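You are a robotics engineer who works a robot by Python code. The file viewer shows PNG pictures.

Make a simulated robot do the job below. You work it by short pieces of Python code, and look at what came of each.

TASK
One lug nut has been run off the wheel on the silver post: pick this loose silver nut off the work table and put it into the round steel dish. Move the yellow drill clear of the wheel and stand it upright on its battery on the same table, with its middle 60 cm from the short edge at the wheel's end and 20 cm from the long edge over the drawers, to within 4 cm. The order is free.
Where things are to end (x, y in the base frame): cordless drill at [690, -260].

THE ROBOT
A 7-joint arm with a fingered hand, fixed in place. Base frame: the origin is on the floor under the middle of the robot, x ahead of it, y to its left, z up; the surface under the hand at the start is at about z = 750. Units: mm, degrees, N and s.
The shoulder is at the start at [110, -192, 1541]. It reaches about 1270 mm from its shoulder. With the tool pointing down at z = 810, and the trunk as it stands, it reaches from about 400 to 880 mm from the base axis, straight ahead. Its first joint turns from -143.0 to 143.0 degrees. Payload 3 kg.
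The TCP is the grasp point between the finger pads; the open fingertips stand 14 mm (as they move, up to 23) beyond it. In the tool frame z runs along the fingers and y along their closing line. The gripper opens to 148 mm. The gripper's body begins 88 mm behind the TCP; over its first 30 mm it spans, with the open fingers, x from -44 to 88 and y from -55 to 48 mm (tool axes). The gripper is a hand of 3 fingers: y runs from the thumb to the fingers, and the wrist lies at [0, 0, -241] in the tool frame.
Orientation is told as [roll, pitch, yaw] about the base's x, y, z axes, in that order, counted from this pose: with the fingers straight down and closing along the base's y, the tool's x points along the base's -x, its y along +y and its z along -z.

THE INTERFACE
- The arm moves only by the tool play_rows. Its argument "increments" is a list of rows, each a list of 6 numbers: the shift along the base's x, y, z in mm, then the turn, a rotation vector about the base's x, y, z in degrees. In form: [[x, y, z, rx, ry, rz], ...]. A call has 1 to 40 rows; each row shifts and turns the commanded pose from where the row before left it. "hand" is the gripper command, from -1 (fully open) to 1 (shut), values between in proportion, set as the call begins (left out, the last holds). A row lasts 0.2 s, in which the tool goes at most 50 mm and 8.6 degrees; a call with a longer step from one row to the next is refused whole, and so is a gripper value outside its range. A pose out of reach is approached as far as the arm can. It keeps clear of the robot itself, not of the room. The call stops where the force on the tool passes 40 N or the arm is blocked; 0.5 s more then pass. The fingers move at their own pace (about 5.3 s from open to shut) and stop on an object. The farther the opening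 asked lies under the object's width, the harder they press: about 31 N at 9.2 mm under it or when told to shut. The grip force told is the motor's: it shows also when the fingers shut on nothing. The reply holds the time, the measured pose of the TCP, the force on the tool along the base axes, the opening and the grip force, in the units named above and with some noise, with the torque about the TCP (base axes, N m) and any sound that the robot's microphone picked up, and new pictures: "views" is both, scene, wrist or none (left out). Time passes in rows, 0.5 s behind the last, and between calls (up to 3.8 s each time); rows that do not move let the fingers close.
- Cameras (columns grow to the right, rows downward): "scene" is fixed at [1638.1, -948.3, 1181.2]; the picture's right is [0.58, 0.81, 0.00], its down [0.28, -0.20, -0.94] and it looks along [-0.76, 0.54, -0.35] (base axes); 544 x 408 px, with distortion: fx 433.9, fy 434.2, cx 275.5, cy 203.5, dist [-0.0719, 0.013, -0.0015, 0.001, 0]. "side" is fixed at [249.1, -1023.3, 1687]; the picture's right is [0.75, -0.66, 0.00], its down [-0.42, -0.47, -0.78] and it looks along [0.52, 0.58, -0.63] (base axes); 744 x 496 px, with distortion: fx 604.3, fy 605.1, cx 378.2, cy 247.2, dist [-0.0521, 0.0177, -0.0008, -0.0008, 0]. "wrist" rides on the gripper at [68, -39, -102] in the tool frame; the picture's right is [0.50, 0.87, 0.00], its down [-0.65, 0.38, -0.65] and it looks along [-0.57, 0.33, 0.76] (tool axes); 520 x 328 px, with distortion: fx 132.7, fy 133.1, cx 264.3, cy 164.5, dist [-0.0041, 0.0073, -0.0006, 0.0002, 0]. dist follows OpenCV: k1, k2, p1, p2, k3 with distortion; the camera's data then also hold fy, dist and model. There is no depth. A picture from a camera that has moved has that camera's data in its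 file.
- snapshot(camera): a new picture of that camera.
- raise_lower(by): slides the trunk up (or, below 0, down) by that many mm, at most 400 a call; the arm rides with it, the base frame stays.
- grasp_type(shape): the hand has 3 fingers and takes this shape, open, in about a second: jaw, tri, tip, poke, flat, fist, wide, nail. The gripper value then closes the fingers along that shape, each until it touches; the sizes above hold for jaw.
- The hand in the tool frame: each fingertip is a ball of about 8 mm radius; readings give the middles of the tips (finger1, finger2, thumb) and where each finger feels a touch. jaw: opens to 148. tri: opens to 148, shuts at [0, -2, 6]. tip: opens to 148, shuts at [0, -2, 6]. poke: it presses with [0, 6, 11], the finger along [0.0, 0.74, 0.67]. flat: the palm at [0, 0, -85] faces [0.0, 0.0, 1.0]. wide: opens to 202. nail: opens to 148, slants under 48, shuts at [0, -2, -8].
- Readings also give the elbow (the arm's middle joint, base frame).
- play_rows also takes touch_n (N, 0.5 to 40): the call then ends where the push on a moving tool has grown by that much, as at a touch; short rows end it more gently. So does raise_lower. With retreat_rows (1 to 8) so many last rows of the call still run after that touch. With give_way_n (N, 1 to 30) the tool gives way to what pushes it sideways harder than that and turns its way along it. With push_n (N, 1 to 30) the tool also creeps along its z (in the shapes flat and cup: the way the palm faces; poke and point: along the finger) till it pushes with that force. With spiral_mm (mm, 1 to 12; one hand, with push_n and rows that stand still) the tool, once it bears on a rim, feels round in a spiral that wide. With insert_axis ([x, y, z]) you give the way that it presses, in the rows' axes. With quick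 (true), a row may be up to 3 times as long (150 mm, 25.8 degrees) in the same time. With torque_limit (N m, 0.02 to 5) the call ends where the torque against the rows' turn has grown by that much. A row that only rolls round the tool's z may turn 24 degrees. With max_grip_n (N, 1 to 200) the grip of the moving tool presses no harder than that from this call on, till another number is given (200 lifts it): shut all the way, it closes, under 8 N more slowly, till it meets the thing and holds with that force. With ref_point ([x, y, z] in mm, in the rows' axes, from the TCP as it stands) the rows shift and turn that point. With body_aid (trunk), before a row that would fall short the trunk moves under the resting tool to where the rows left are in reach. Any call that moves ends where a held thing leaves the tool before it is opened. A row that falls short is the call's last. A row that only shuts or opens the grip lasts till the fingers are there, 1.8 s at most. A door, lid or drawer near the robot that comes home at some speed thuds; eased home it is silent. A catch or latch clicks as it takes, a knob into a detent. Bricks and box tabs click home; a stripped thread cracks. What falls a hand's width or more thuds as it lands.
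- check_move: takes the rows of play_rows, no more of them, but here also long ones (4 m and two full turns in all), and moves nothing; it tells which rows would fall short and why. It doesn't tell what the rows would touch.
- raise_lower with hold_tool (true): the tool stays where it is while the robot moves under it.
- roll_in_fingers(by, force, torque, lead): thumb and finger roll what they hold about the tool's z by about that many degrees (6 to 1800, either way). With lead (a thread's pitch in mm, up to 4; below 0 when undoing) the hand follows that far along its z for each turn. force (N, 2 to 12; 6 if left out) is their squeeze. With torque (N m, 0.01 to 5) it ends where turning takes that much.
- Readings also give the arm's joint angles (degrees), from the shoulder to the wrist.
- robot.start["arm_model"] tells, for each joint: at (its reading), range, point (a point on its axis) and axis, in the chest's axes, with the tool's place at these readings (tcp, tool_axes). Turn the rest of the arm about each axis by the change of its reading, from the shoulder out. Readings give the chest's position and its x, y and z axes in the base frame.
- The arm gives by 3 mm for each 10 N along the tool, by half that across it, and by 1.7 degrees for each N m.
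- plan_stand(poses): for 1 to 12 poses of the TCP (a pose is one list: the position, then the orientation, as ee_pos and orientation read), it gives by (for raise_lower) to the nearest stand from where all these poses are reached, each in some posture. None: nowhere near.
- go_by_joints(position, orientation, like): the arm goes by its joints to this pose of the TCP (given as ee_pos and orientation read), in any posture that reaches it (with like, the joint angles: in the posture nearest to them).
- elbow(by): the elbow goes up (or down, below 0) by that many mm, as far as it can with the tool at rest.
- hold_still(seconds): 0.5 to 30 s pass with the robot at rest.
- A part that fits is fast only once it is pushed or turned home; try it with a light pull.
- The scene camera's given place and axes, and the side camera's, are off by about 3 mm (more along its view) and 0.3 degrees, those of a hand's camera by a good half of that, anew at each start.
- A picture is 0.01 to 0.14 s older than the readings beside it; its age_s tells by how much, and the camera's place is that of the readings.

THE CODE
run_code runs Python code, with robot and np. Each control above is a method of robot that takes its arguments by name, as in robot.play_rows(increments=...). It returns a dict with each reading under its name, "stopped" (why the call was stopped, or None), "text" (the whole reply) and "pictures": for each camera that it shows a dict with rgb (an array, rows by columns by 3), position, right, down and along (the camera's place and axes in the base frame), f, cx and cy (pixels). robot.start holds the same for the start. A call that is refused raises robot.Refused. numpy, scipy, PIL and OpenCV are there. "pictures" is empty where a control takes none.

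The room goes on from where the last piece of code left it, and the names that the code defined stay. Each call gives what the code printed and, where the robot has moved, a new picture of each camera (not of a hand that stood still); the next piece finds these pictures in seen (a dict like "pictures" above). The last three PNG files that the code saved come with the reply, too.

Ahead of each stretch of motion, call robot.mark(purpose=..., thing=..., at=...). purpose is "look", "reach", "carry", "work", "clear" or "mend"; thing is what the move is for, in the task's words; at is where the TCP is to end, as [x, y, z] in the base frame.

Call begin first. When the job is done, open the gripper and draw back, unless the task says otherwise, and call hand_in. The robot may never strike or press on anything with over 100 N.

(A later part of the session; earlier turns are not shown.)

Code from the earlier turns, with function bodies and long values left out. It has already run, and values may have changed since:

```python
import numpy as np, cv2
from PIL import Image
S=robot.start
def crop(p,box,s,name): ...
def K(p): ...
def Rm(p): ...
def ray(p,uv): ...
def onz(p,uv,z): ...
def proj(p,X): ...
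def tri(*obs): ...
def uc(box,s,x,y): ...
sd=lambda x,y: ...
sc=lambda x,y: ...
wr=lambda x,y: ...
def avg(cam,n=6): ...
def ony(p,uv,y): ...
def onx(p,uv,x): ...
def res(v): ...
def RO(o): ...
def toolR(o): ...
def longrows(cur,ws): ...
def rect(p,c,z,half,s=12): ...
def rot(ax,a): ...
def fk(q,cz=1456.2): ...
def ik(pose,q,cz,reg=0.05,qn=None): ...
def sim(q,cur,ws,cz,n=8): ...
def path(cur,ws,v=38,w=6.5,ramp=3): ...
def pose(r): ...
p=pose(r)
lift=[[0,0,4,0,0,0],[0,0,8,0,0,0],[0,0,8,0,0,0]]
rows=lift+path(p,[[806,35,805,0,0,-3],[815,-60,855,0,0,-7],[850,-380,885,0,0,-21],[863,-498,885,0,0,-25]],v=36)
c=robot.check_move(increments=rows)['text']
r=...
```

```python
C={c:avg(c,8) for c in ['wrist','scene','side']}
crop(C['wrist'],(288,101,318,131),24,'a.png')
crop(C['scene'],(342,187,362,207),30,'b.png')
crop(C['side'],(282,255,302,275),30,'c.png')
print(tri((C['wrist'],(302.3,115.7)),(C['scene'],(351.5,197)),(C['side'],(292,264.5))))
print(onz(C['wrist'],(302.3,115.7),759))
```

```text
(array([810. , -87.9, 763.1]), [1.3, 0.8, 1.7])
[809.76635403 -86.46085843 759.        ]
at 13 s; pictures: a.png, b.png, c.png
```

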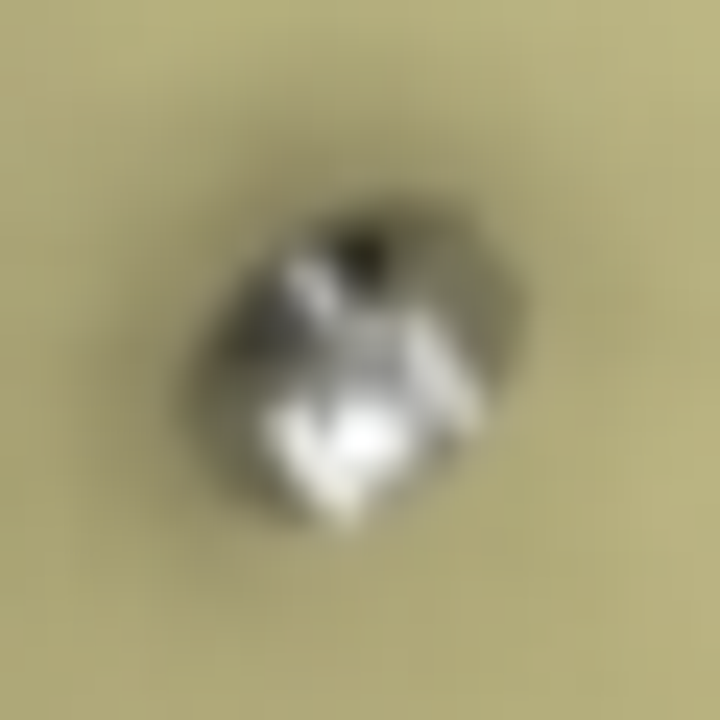

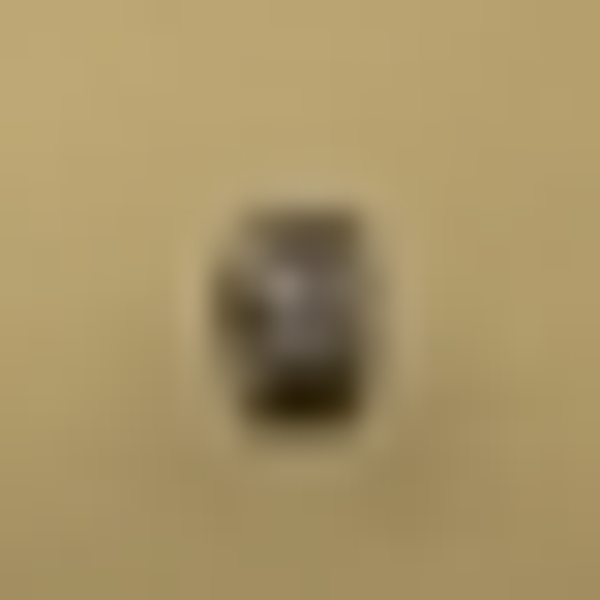

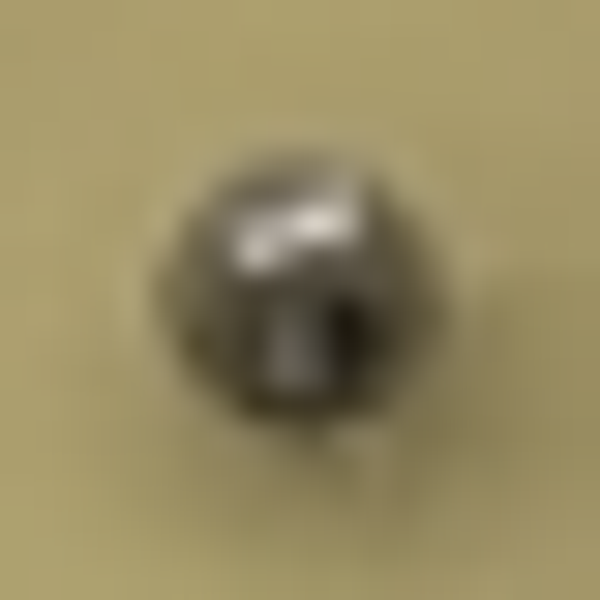

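```python
robot.mark(purpose='mend',thing='loose silver lug nut',at=[812,-84,749])
rows=path(pose(r),[[812,-85,868,0,0,-43]],ramp=2)
c=robot.check_move(increments=rows)['text'];print(len(rows),c)
if c.startswith('every'):
    r=robot.play_rows(increments=rows,hand=0.52)
    r=robot.raise_lower(by=-85);print(r['text'])
    C={c:avg(c,5) for c in ['wrist','scene','side']}
    crop(C['wrist'],(210,110,320,200),9,'a.png')
    Image.fromarray(rect(C['wrist'],[810,-87],768,25,14)).save('b.png')
    crop(C['scene'],(320,145,385,210),12,'c.png')
```

```text
7 every row is in reach
fingertips at the last pose, as now bent (base frame): [[809.0, -75.0, 877.0], [822.0, -86.0, 877.0], [805.0, -93.0, 877.0]]
t: 16.8
ee_pos: [813.3, -84.3, 784.9]
orientation: [0.1, 0.0, -43.2]
force: [0.1, -0.5, 1.1]
moment: [0.02, -0.03, -0.03]
width: 33.9
grasp_force: 0.0
shape: nail
fingertips: [[22.2, 13.0, -7.4], [-21.5, 13.3, -8.1], [-0.3, -25.6, -7.6]]
joint angles: [44.9, 18.3, -35.0, 4.8, -32.9, -31.5, -28.7]
elbow: [561.7, -165.8, 1122.4]
trunk travel left (down, up): [-573.0, 317.0]
chest position: [1.6, -0.9, 1371.8]
chest axes: [[1.0, 0.0, -0.0019], [0.0, 1.0, 0.0013], [0.0019, -0.0013, 1.0]]
at 17 s; pictures: scene, wrist, side, a.png, b.png, c.png
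```

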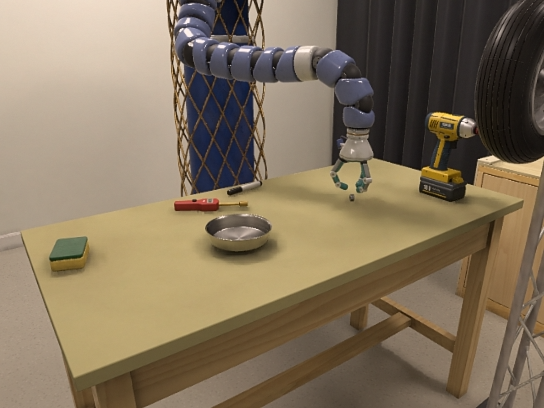

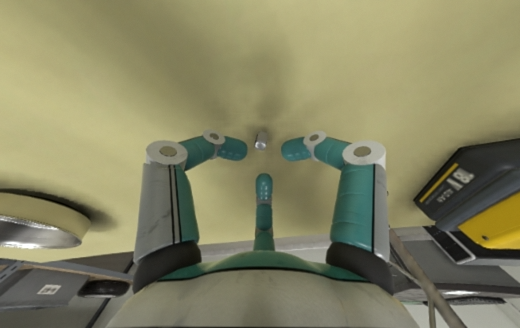

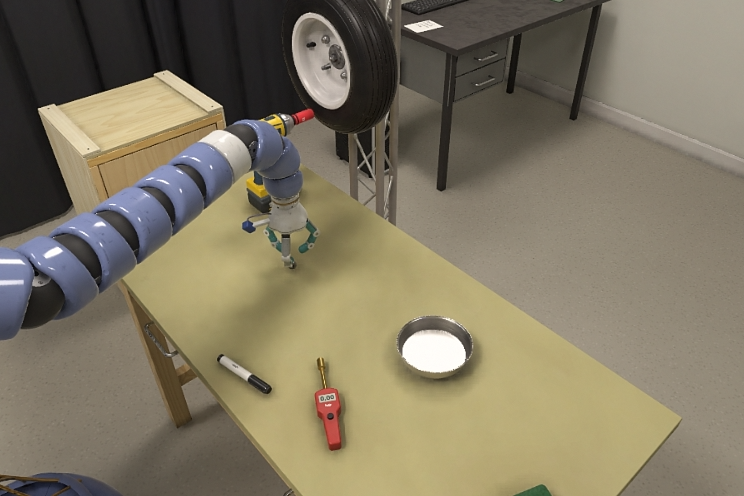

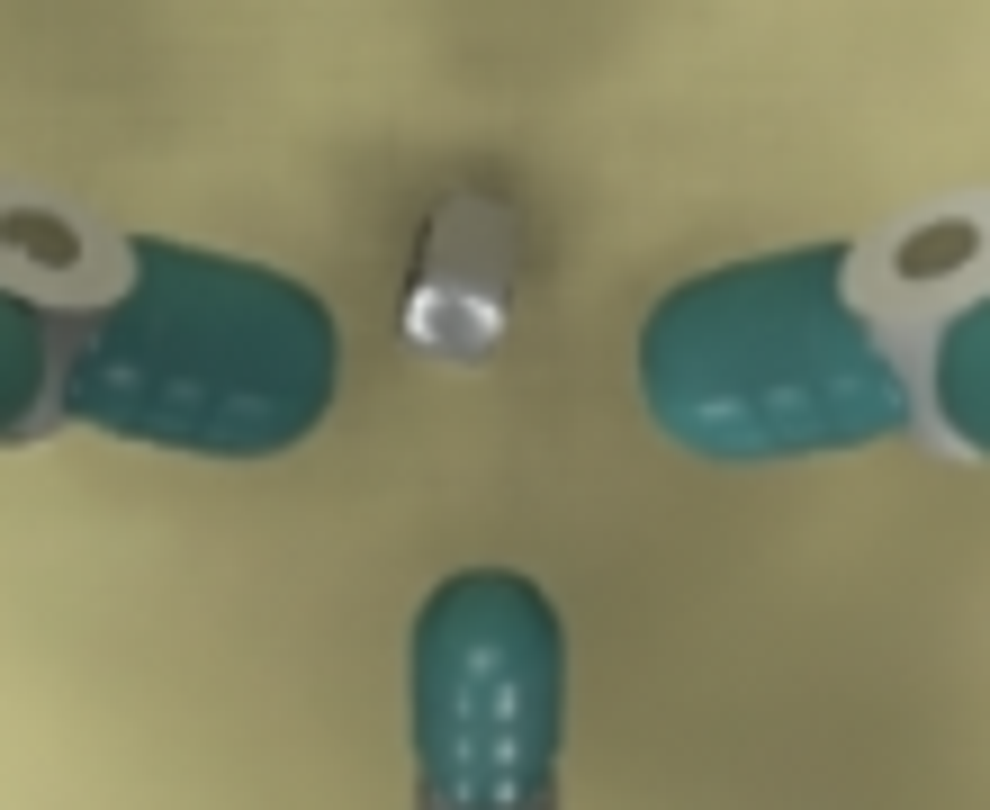

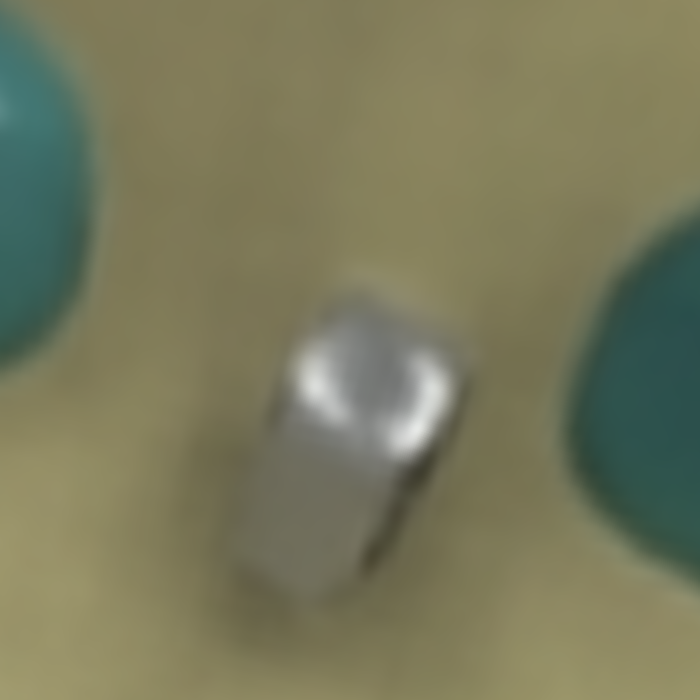

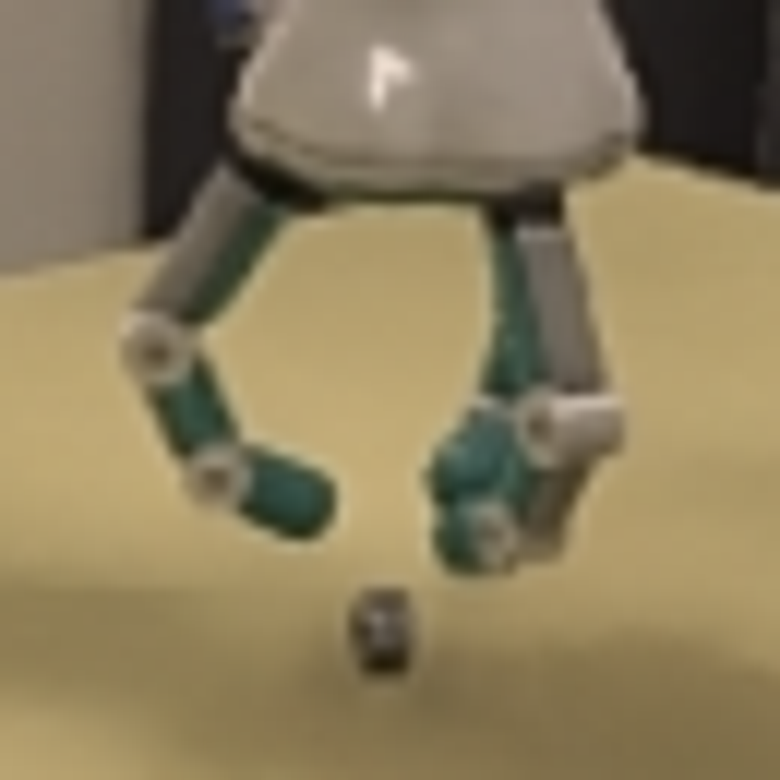

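```python
from PIL import ImageDraw
def hexpts(c,ang,t=10):
    a=np.array([np.cos(np.radians(ang)),np.sin(np.radians(ang)),0]);b=np.array([-a[1],a[0],0])
    return np.array([[np.array(c)+s*t/2*a+10.97*(np.cos(k*np.pi/3)*b+np.sin(k*np.pi/3)*np.array([0,0,1])) for k in range(6)] for s in(-1,1)])
def over(p,H,s=24,h=14):
    c=proj(p,H.reshape(-1,3).mean(0))[0].round().astype(int);box=(c[0]-h,c[1]-h,c[0]+h,c[1]+h)
    im=Image.fromarray(p['rgb']).crop(box).resize((2*h*s,2*h*s),Image.BICUBIC);d=ImageDraw.Draw(im)
    U=((proj(p,H.reshape(-1,3))-box[:2]+.5)*s).reshape(2,6,2)
    for k in range(6):
        for i in(0,1): d.line([tuple(U[i,k]),tuple(U[i,(k+1)%6])],fill='red')
        d.line([tuple(U[0,k]),tuple(U[1,k])],fill='blue')
    return im
H=hexpts([808.1,-88.9,758.5],61)
over(C['wrist'],H).save('a.png')
```

```text
at 17 s; pictures: a.png
```

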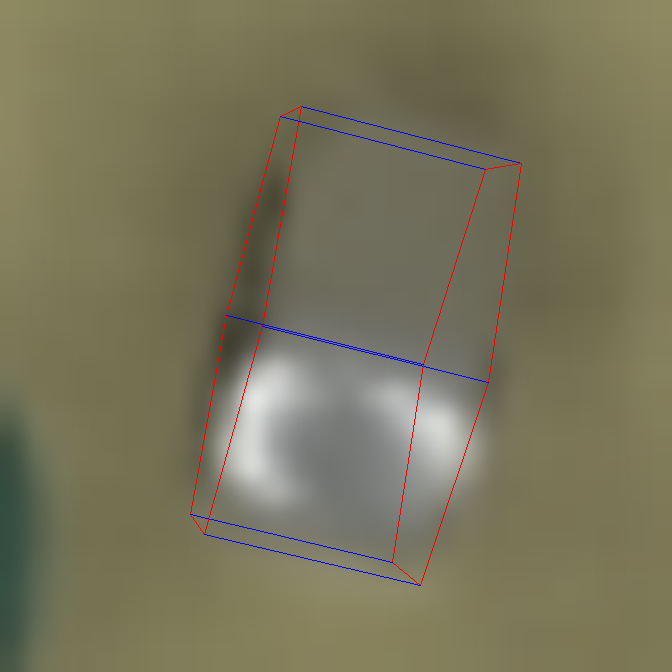

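```python
robot.mark(purpose='mend',thing='loose silver lug nut',at=[810.5,-84.7,749])
d=np.array([810.4,-84.7])-np.array(r['ee_pos'][:2])
rows=[[d[0]/5,d[1]/5,-4.8,0,0,14.2/5]]*5+[[0,0,-4.5,0,0,0],[0,0,-3,0,0,0]]+[[0,0,-1.2,0,0,0]]*7
r=robot.play_rows(increments=rows,touch_n=2.0,views='both');print(r['text'])
crop(r['pictures']['wrist'],(210,110,320,200),9,'a.png')
over(r['pictures']['wrist'],H,18,18).save('b.png')
print((H.reshape(-1,3).mean(0)-r['ee_pos'])@toolR(r['orientation']))
```

```text
t: 19.6
ee_pos: [809.3, -84.8, 750.0]
orientation: [-0.2, 0.0, -29.0]
force: [0.4, 0.3, 0.5]
moment: [0.01, 0.0, -0.01]
width: 33.7
grasp_force: 0.1
shape: nail
fingertips: [[22.2, 13.0, -7.4], [-21.5, 13.3, -8.1], [-0.3, -25.6, -7.6]]
joint angles: [44.5, 20.0, -33.6, 2.0, -27.8, -28.7, -39.4]
elbow: [576.8, -178.7, 1116.3]
joints allow a turn about the tool's z of: [230.0, -130.0]
trunk travel left (down, up): [-574.0, 316.0]
chest position: [1.6, -1.0, 1371.8]
chest axes: [[1.0, 0.0, -0.002], [0.0, 1.0, 0.0013], [0.002, -0.0013, 1.0]]
stopped in row 11: the force on the tool changed by as much as was asked; the commanded pose now lies on the row's line, as far along as the tool got
[-0.93817579 -4.19735749 -8.48540018]
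at 20 s; pictures: scene, wrist, side, a.png, b.png
```

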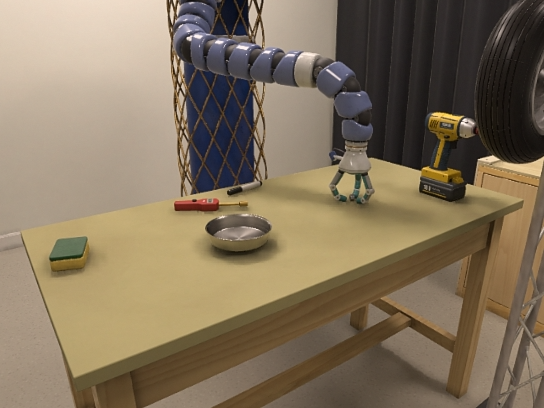

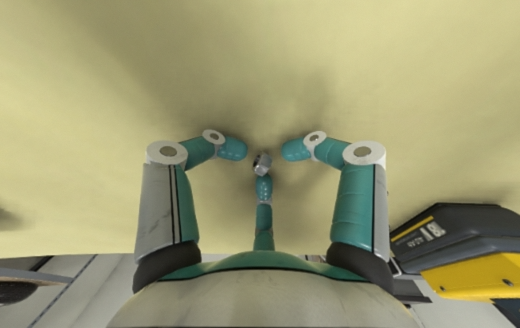

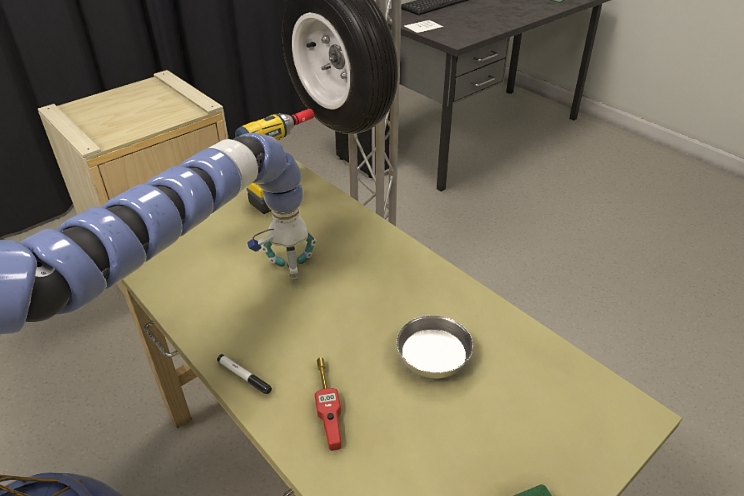

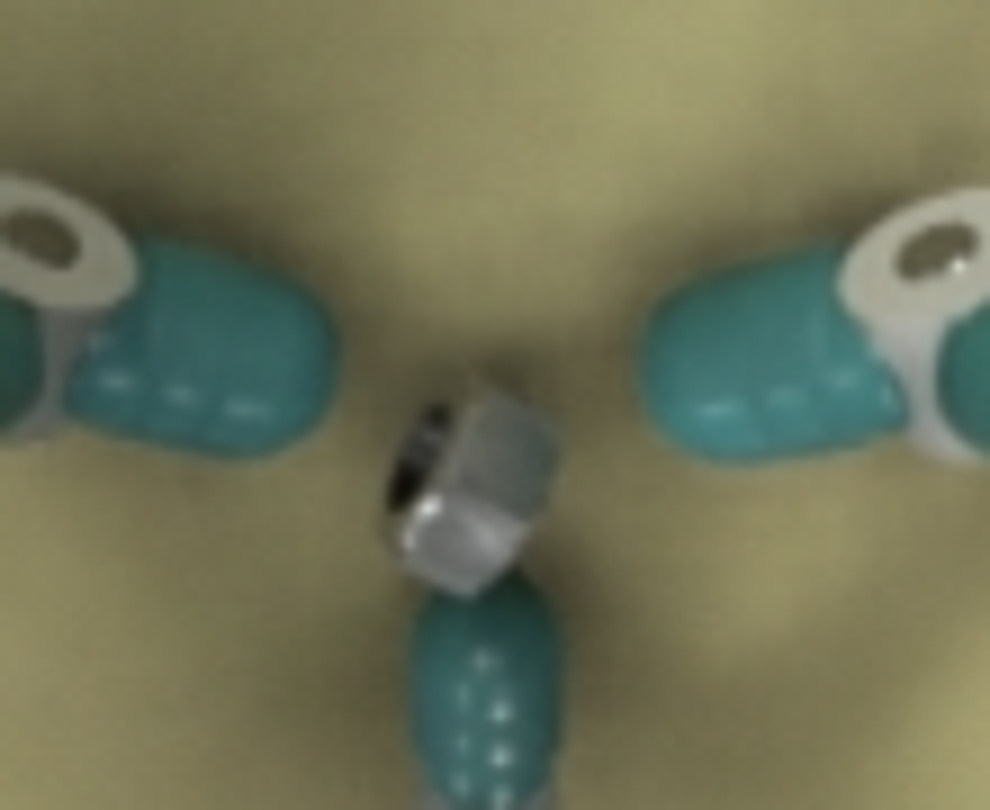

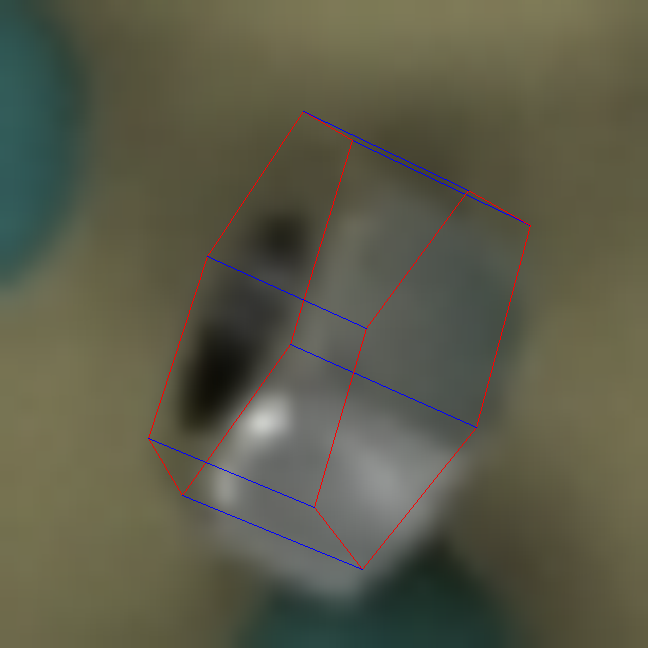

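```python
Wp=avg('wrist',6)
def toolcam(p):
    q=dict(p);Rt=toolR(S['orientation']);w=S['pictures']['wrist']
    q['position']=np.array([68.3,-39.,-102.])
    for k in['right','down','along']: q[k]=Rt.T@w[k]
    return q
Wt=toolcam(Wp)
Image.fromarray(rect(Wt,[0,0],-19,30,12)).save('a.png')   # up=+x tool, left=+y tool
Image.fromarray(rect(Wt,[0,0],-8,40,9)).save('b.png')
```

```text
at 20 s; pictures: a.png, b.png
```

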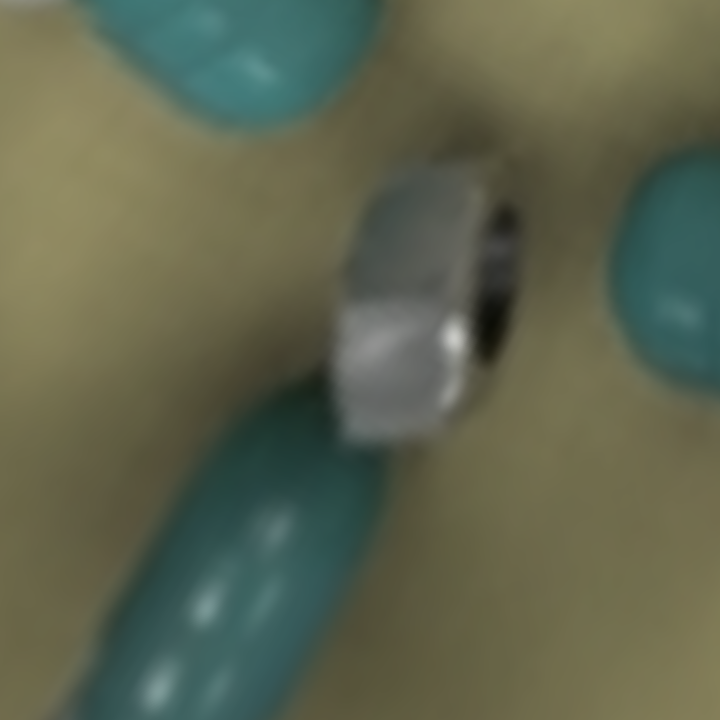

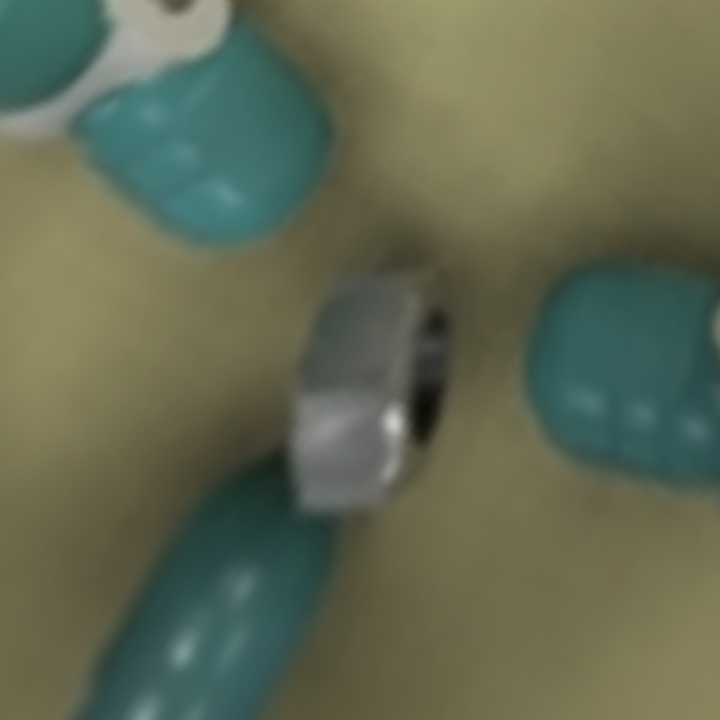

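```python
r=robot.play_rows(increments=[[0,0,0,0,0,0]]*6,hand=1,max_grip_n=4,push_n=2,views='wrist');print(r['text'])
crop(r['pictures']['wrist'],(230,130,300,190),12,'a.png')
Image.fromarray(rect(toolcam(r['pictures']['wrist']),[0,0],-19,30,12)).save('b.png')
```

```text
t: 22.2
ee_pos: [810.2, -86.5, 748.8]
orientation: [-0.2, 0.0, -29.0]
force: [-0.3, 0.2, 2.2]
mean force: [-0.06, -0.4, 1.37]
moment: [-0.06, -0.01, 0.04]
width: 10.4
grasp_force: 4.0
shape: nail
fingertips: [[9.4, 4.6, -8.9], [-8.6, 6.2, -8.2], [-0.5, -14.3, -9.2]]
touch: [[4.5, 1.4, -10.7], [-7.3, 1.4, -6.7], [-1.7, -8.9, -5.2]]
joint angles: [44.4, 20.0, -33.5, 2.0, -27.8, -28.6, -39.4]
elbow: [572.1, -173.7, 1115.7]
joints allow a turn about the tool's z of: [230.0, -130.0]
trunk travel left (down, up): [-574.0, 316.0]
chest position: [1.4, -1.0, 1371.8]
chest axes: [[1.0, 0.0, -0.0018], [0.0, 1.0, 0.0013], [0.0018, -0.0013, 1.0]]
at 22 s; pictures: scene, wrist, side, a.png, b.png
```

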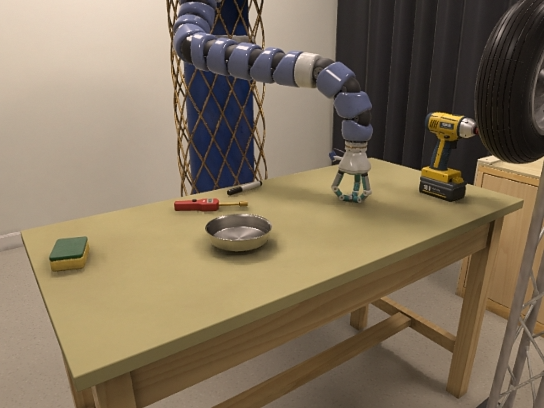

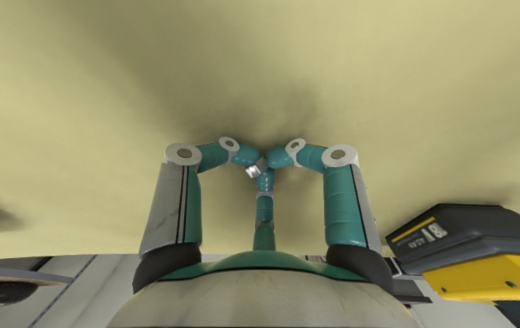

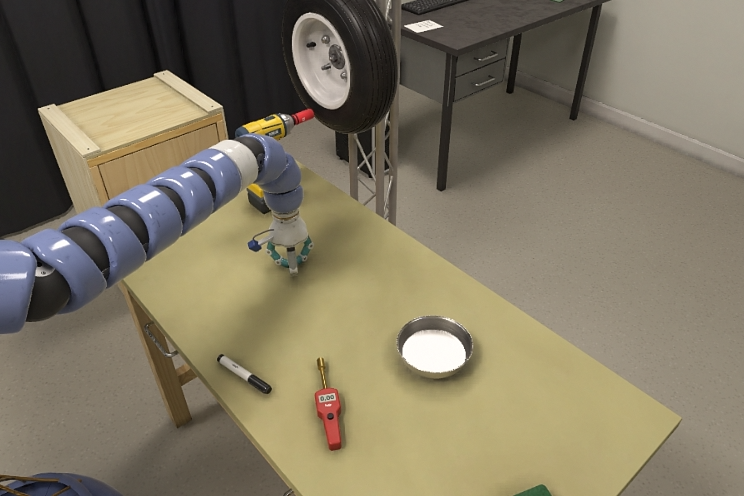

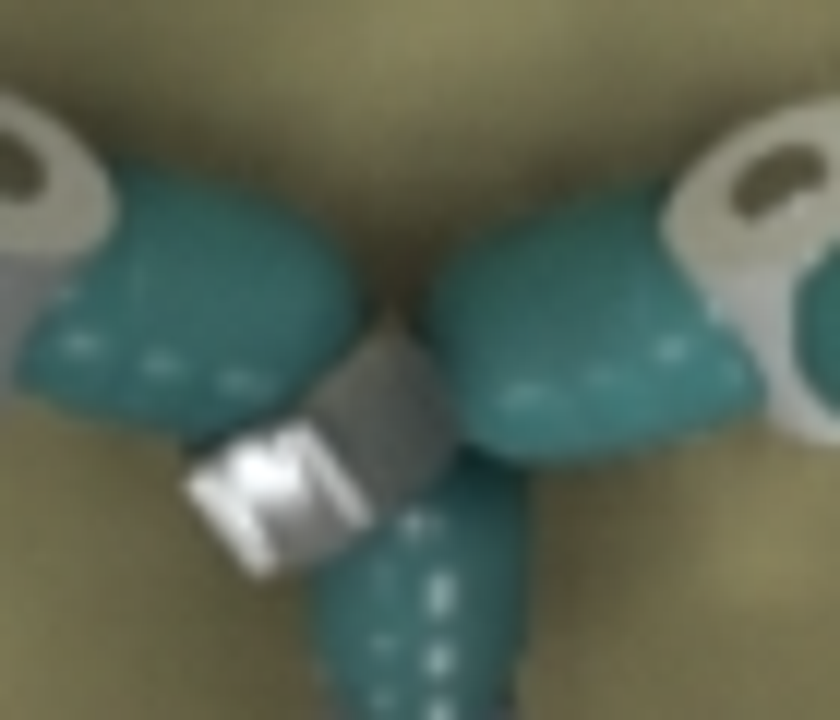

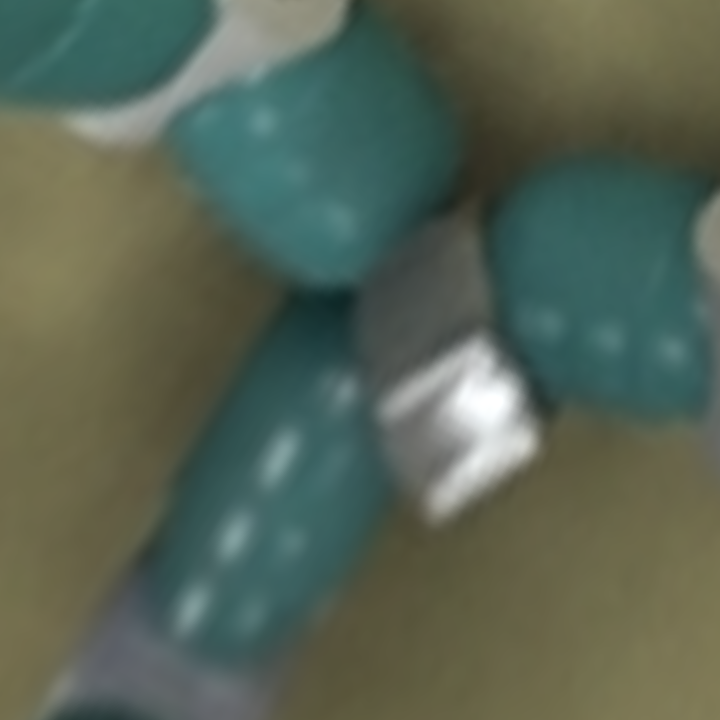

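```python
robot.mark(purpose='carry',thing='loose silver lug nut',at=[863,-498,753])
w0=seen['wrist']
r=robot.play_rows(increments=[[0,0,4,0,0,0],[0,0,8,0,0,0],[0,0,8,0,0,0]],views='wrist');print(r['text'])
def strip(ps,box=(235,140,290,190),s=9,name='a.png'):
    Image.fromarray(np.hstack([np.array(Image.fromarray(p['rgb']).crop(box).resize(((box[2]-box[0])*s,(box[3]-box[1])*s),Image.BICUBIC)) for p in ps])).save(name)
w1=r['pictures']['wrist']
strip([w0,w1])
```

```text
t: 23.3
ee_pos: [809.7, -86.8, 768.5]
orientation: [-0.2, 0.0, -29.0]
force: [0.1, 0.5, -0.6]
moment: [-0.02, 0.02, -0.01]
width: 9.8
grasp_force: 3.7
shape: nail
fingertips: [[9.4, 4.6, -8.9], [-8.6, 6.2, -8.2], [-0.5, -14.3, -9.2]]
touch: [[3.9, 2.7, -11.4], [-6.4, 0.5, -7.4], [-1.8, -8.5, -6.1]]
joint angles: [46.3, 20.2, -34.9, 2.2, -27.7, -29.3, -39.2]
elbow: [572.5, -180.7, 1125.3]
joints allow a turn about the tool's z of: [230.0, -130.0]
trunk travel left (down, up): [-574.0, 316.0]
chest position: [1.7, -1.0, 1371.8]
chest axes: [[1.0, 0.0, -0.002], [0.0, 1.0, 0.0013], [0.002, -0.0013, 1.0]]
at 23 s; pictures: scene, wrist, side, a.png
```

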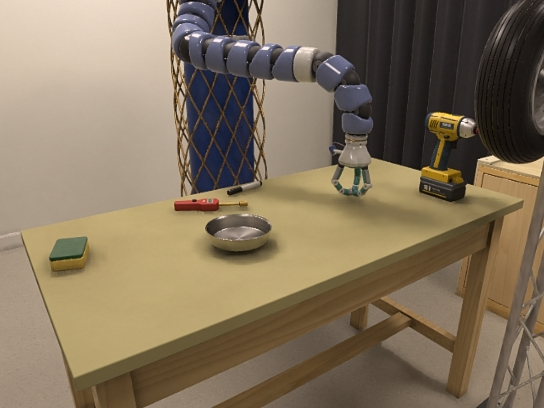

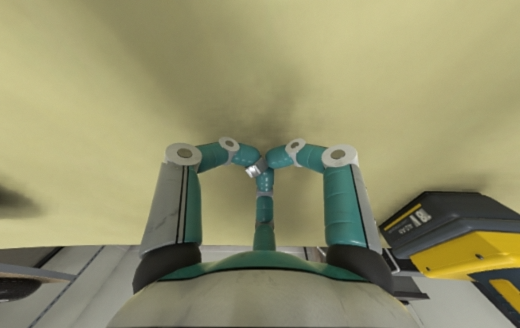

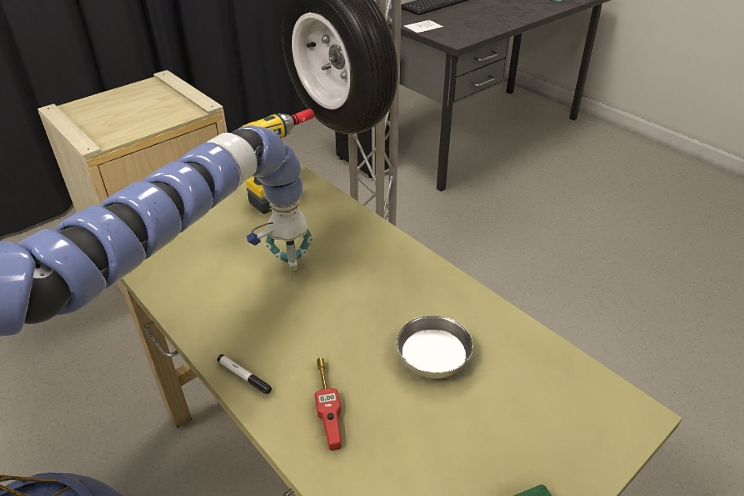

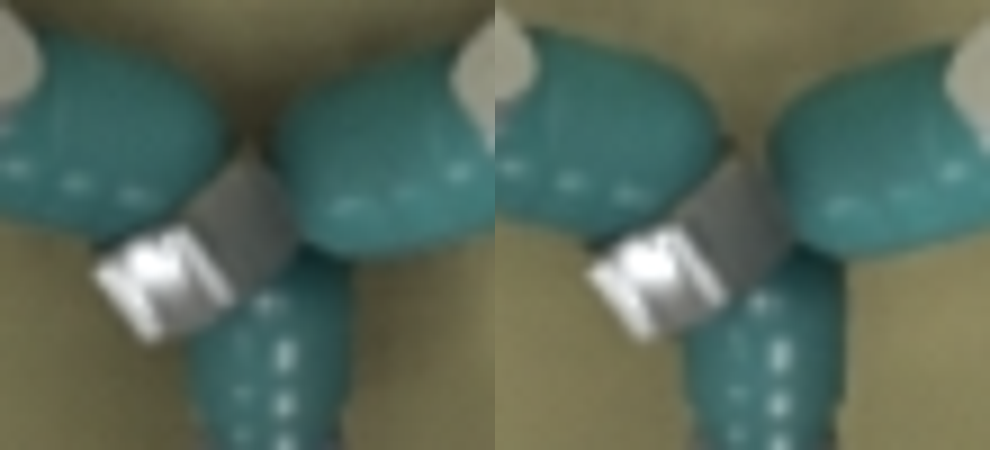

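```python
w2=robot.snapshot(camera='wrist')['pictures']['wrist']
rows=path(pose(r),[[832,-220,782,0,0,-31],[852,-370,816,0,0,-33],[863,-498,818,0,0,-35]],v=28,ramp=4)
c=robot.check_move(increments=rows)['text'];print(len(rows),c)
if c.startswith('every'):
    r=robot.play_rows(increments=rows);print(r['text'])
    C={c:avg(c,3) for c in ['wrist','scene','side']}
    strip([w2,C['wrist']])
    Image.fromarray(rect(C['wrist'],[863,-498],792,100,4)).save('b.png')
    crop(C['scene'],(190,140,290,265),8,'c.png')
```

```text
19 every row is in reach
fingertips at the last pose, as now bent (base frame): [[858.0, -488.0, 826.0], [874.0, -497.0, 826.0], [855.0, -508.0, 826.0]]
t: 28.3
ee_pos: [863.0, -496.6, 817.5]
orientation: [0.1, 0.0, -34.7]
force: [-0.9, 0.5, 0.1]
moment: [0.02, 0.05, 0.0]
width: 9.8
grasp_force: 4.2
shape: nail
fingertips: [[8.4, 4.7, -8.8], [-10.3, 6.3, -8.8], [-0.5, -14.3, -9.2]]
touch: [[3.5, 2.2, -10.9], [-7.0, 0.8, -6.5], [-2.9, -8.9, -5.4]]
joint angles: [41.6, 26.4, -13.2, 1.4, -4.7, -28.7, -70.6]
elbow: [617.0, -427.1, 1184.4]
joints allow a turn about the tool's z of: [250.0, -100.0]
trunk travel left (down, up): [-574.0, 316.0]
chest position: [3.5, -3.5, 1371.7]
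chest axes: [[1.0, 0.0001, -0.0022], [-0.0001, 1.0, 0.0023], [0.0022, -0.0023, 1.0]]
at 28 s; pictures: scene, wrist, side, a.png, b.png, c.png
```

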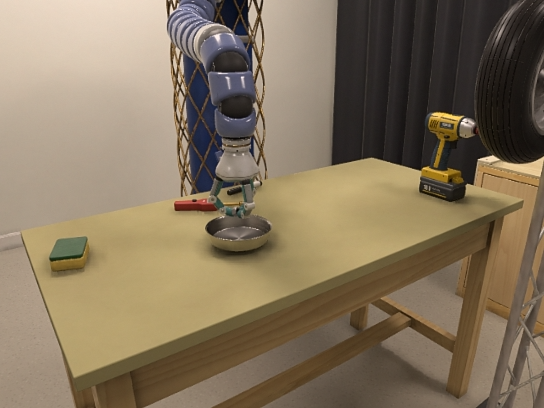

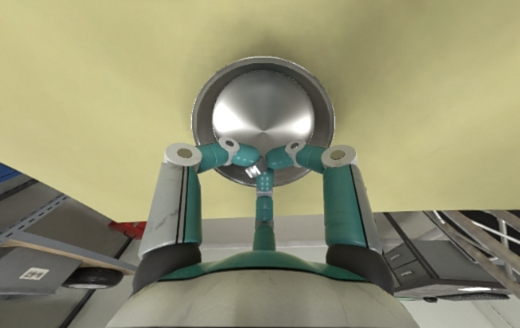

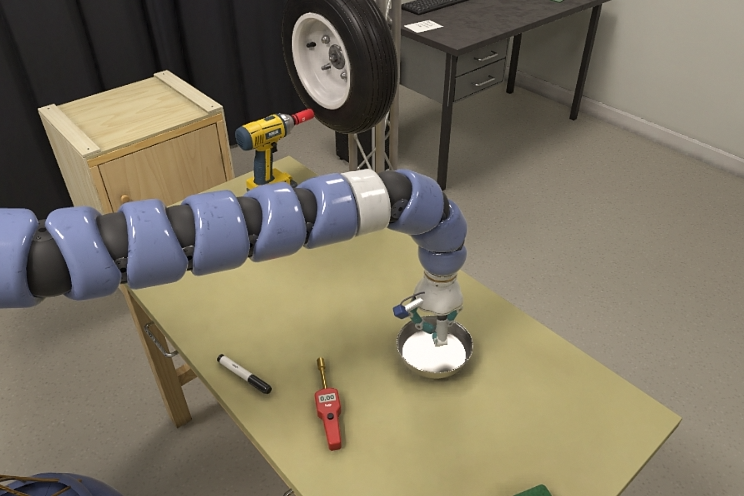

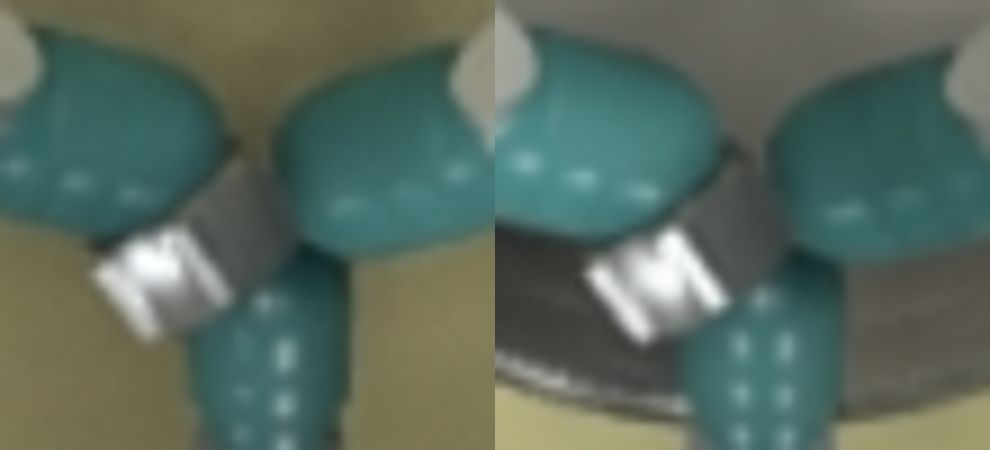

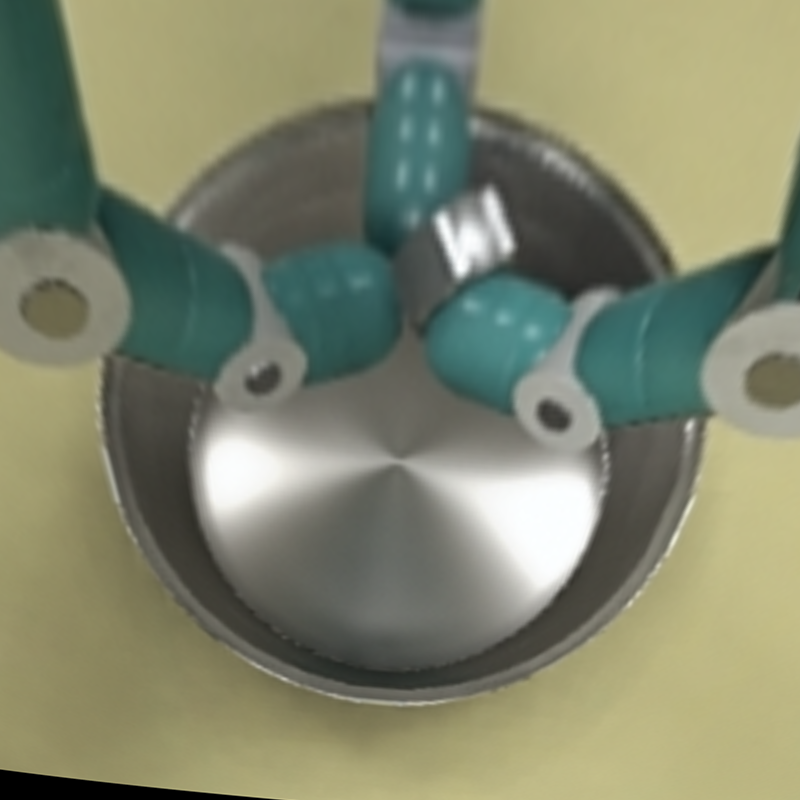

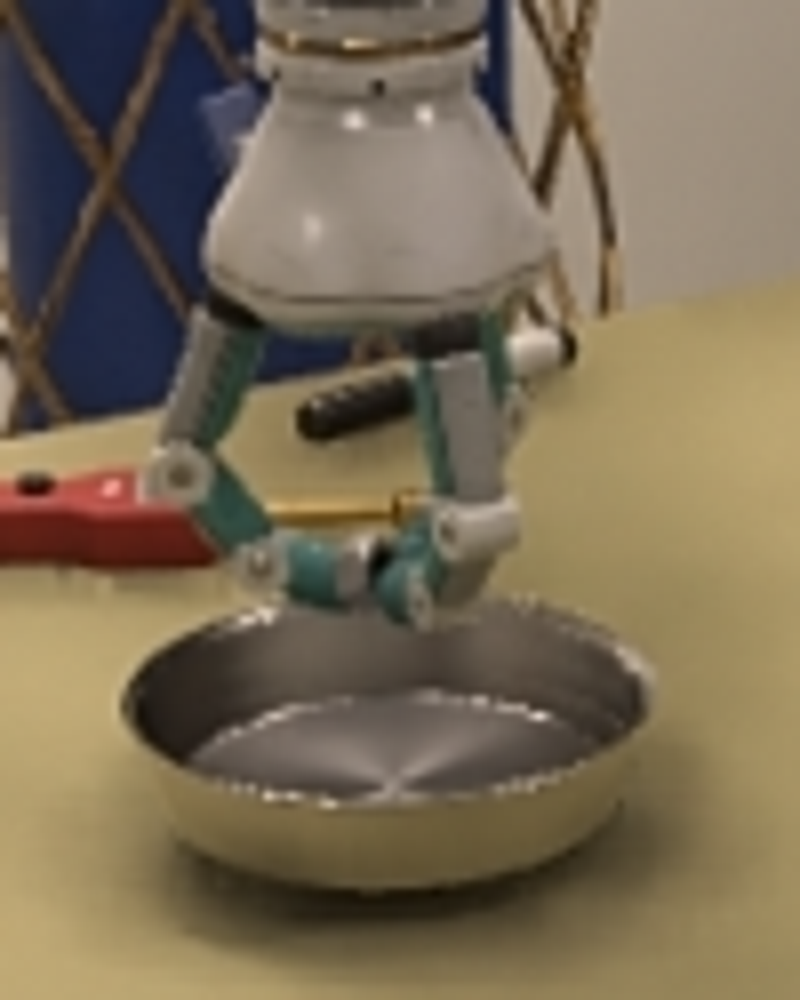

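```python
robot.mark(purpose='carry',thing='loose silver lug nut',at=[863,-498,758])
p=pose(r)
rows=path(p,[[864,-498,768,0,-4,-35]],v=5,ramp=1)+[[0,0,-1.5,0,0,0]]*11
c=robot.check_move(increments=rows)['text'];print(len(rows),c)
if c.startswith('every'):
    r=robot.play_rows(increments=rows,touch_n=2,views='both');print(r['text'])
    crop(r['pictures']['wrist'],(150,50,380,260),4,'a.png')
    crop(r['pictures']['scene'],(190,140,290,265),8,'c.png')
```

```text
22 every row is in reach
fingertips at the last pose, as now bent (base frame): [[860.0, -489.0, 760.0], [875.0, -498.0, 761.0], [856.0, -509.0, 760.0]]
t: 32.1
ee_pos: [863.4, -497.1, 763.0]
orientation: [0.0, -4.0, -35.0]
force: [0.5, 0.3, 0.1]
moment: [-0.01, -0.02, -0.01]
width: 10.2
grasp_force: 3.7
shape: nail
fingertips: [[9.8, 4.4, -8.7], [-10.3, 6.3, -8.8], [0.4, -13.2, -9.7]]
touch: [[5.7, 3.1, -9.5], [-6.7, -0.1, -7.3], [-3.5, -8.5, -4.9]]
joint angles: [43.0, 25.2, -14.2, 0.8, -8.4, -25.5, -69.0]
elbow: [608.4, -422.2, 1145.4]
joints allow a turn about the tool's z of: [250.0, -100.0]
trunk travel left (down, up): [-575.0, 315.0]
chest position: [3.4, -3.5, 1371.7]
chest axes: [[1.0, 0.0001, -0.0021], [-0.0001, 1.0, 0.0022], [0.0021, -0.0022, 1.0]]
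stopped in row 16: the force on the tool changed by as much as was asked; the commanded pose now lies on the row's line, as far along as the tool got
at 32 s; pictures: scene, wrist, side, a.png, c.png
```

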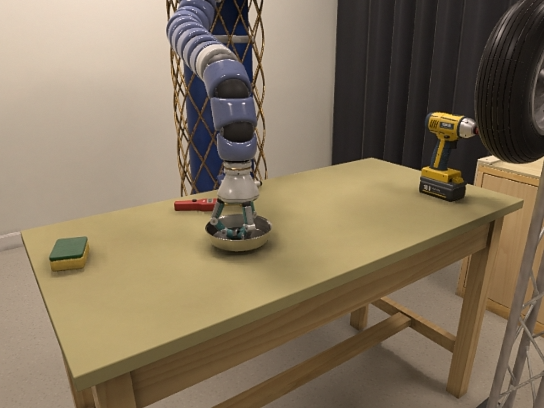

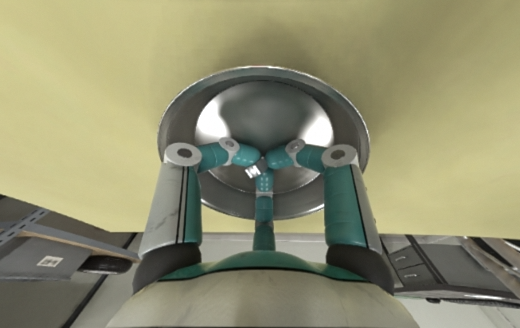

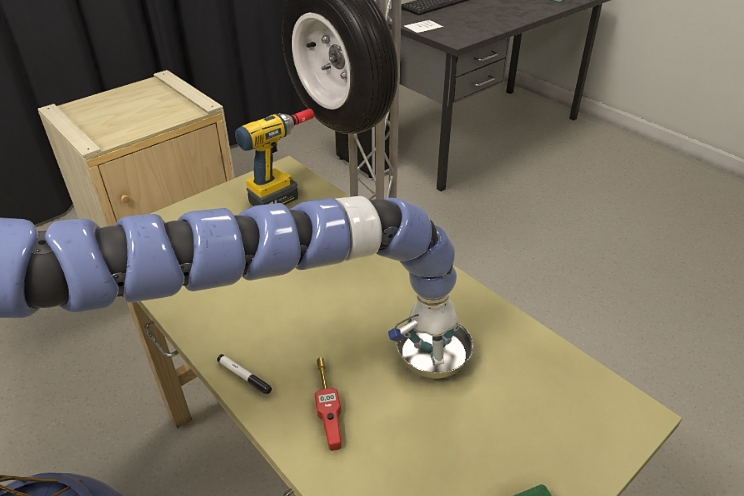

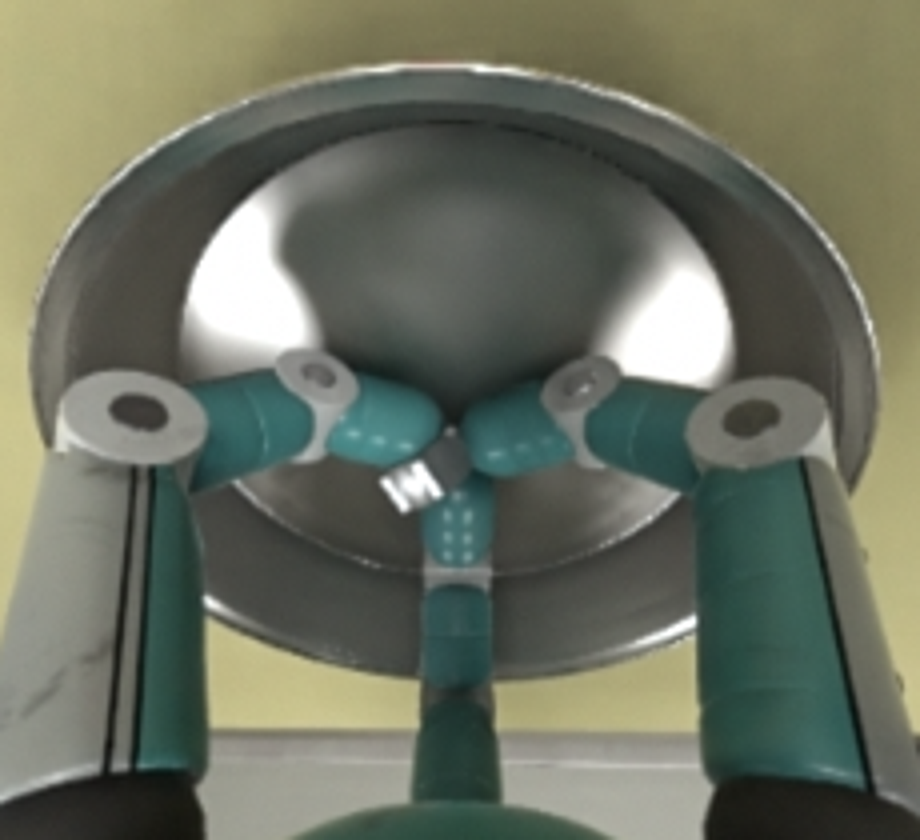

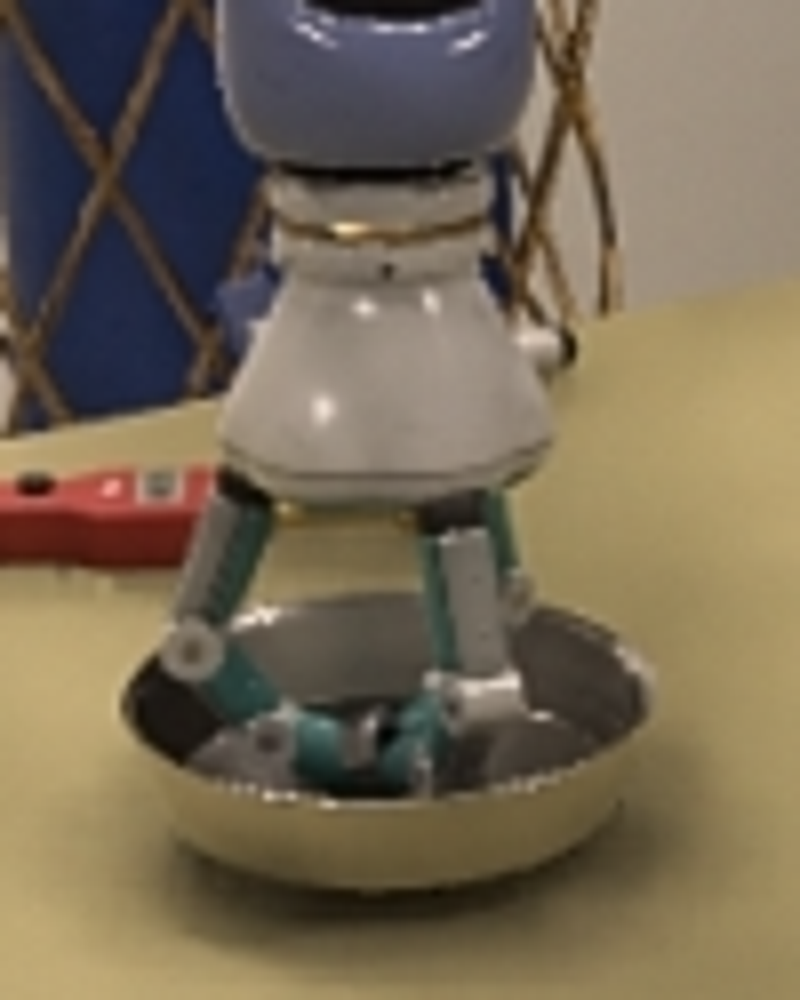

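```python
robot.mark(purpose='clear',thing='loose silver lug nut',at=[863,-497,865])
r=robot.play_rows(increments=[[0,0,1,0,0,0],[0,0,1,0,0,0]]+[[0,0,0,0,0,0]]*3,hand=0.52,views='wrist');print(r['text'])
crop(r['pictures']['wrist'],(210,110,320,200),7,'a.png')
if r['width']>28 and not r['stopped']:
    r=robot.raise_lower(by=100);print(r['text'])
    C={c:avg(c,3) for c in ['wrist','scene','side']}
    crop(C['wrist'],(190,40,340,190),6,'b.png')
```

```text
t: 34.2
ee_pos: [864.5, -497.4, 764.6]
orientation: [0.1, -4.0, -35.0]
force: [0.0, -0.1, -0.4]
mean force: [-0.03, -0.18, -0.1]
moment: [-0.01, 0.0, 0.0]
width: 35.2
grasp_force: 0.1
shape: nail
fingertips: [[22.3, 12.6, -7.8], [-23.1, 12.7, -8.2], [-0.6, -25.4, -9.0]]
joint angles: [42.8, 25.2, -14.1, 0.8, -8.3, -25.6, -69.0]
elbow: [607.8, -421.7, 1151.2]
joints allow a turn about the tool's z of: [250.0, -100.0]
trunk travel left (down, up): [-575.0, 315.0]
chest position: [3.5, -3.5, 1371.7]
chest axes: [[1.0, 0.0, -0.0022], [0.0, 1.0, 0.0022], [0.0022, -0.0022, 1.0]]
t: 36.0
ee_pos: [864.3, -498.6, 864.7]
orientation: [0.0, -4.0, -35.0]
force: [0.1, -0.7, 0.5]
moment: [0.02, 0.03, 0.0]
width: 35.2
grasp_force: 0.0
shape: nail
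fingertips: [[22.3, 12.6, -7.8], [-23.1, 12.7, -8.2], [-0.6, -25.4, -9.0]]
joint angles: [42.7, 25.2, -14.0, 0.8, -8.3, -25.6, -69.1]
elbow: [609.3, -419.5, 1245.7]
trunk travel left (down, up): [-675.0, 215.0]
chest position: [3.0, -2.7, 1473.4]
chest axes: [[1.0, -0.0001, -0.0022], [0.0001, 1.0, 0.0023], [0.0022, -0.0023, 1.0]]
at 36 s; pictures: scene, wrist, side, a.png, b.png
```

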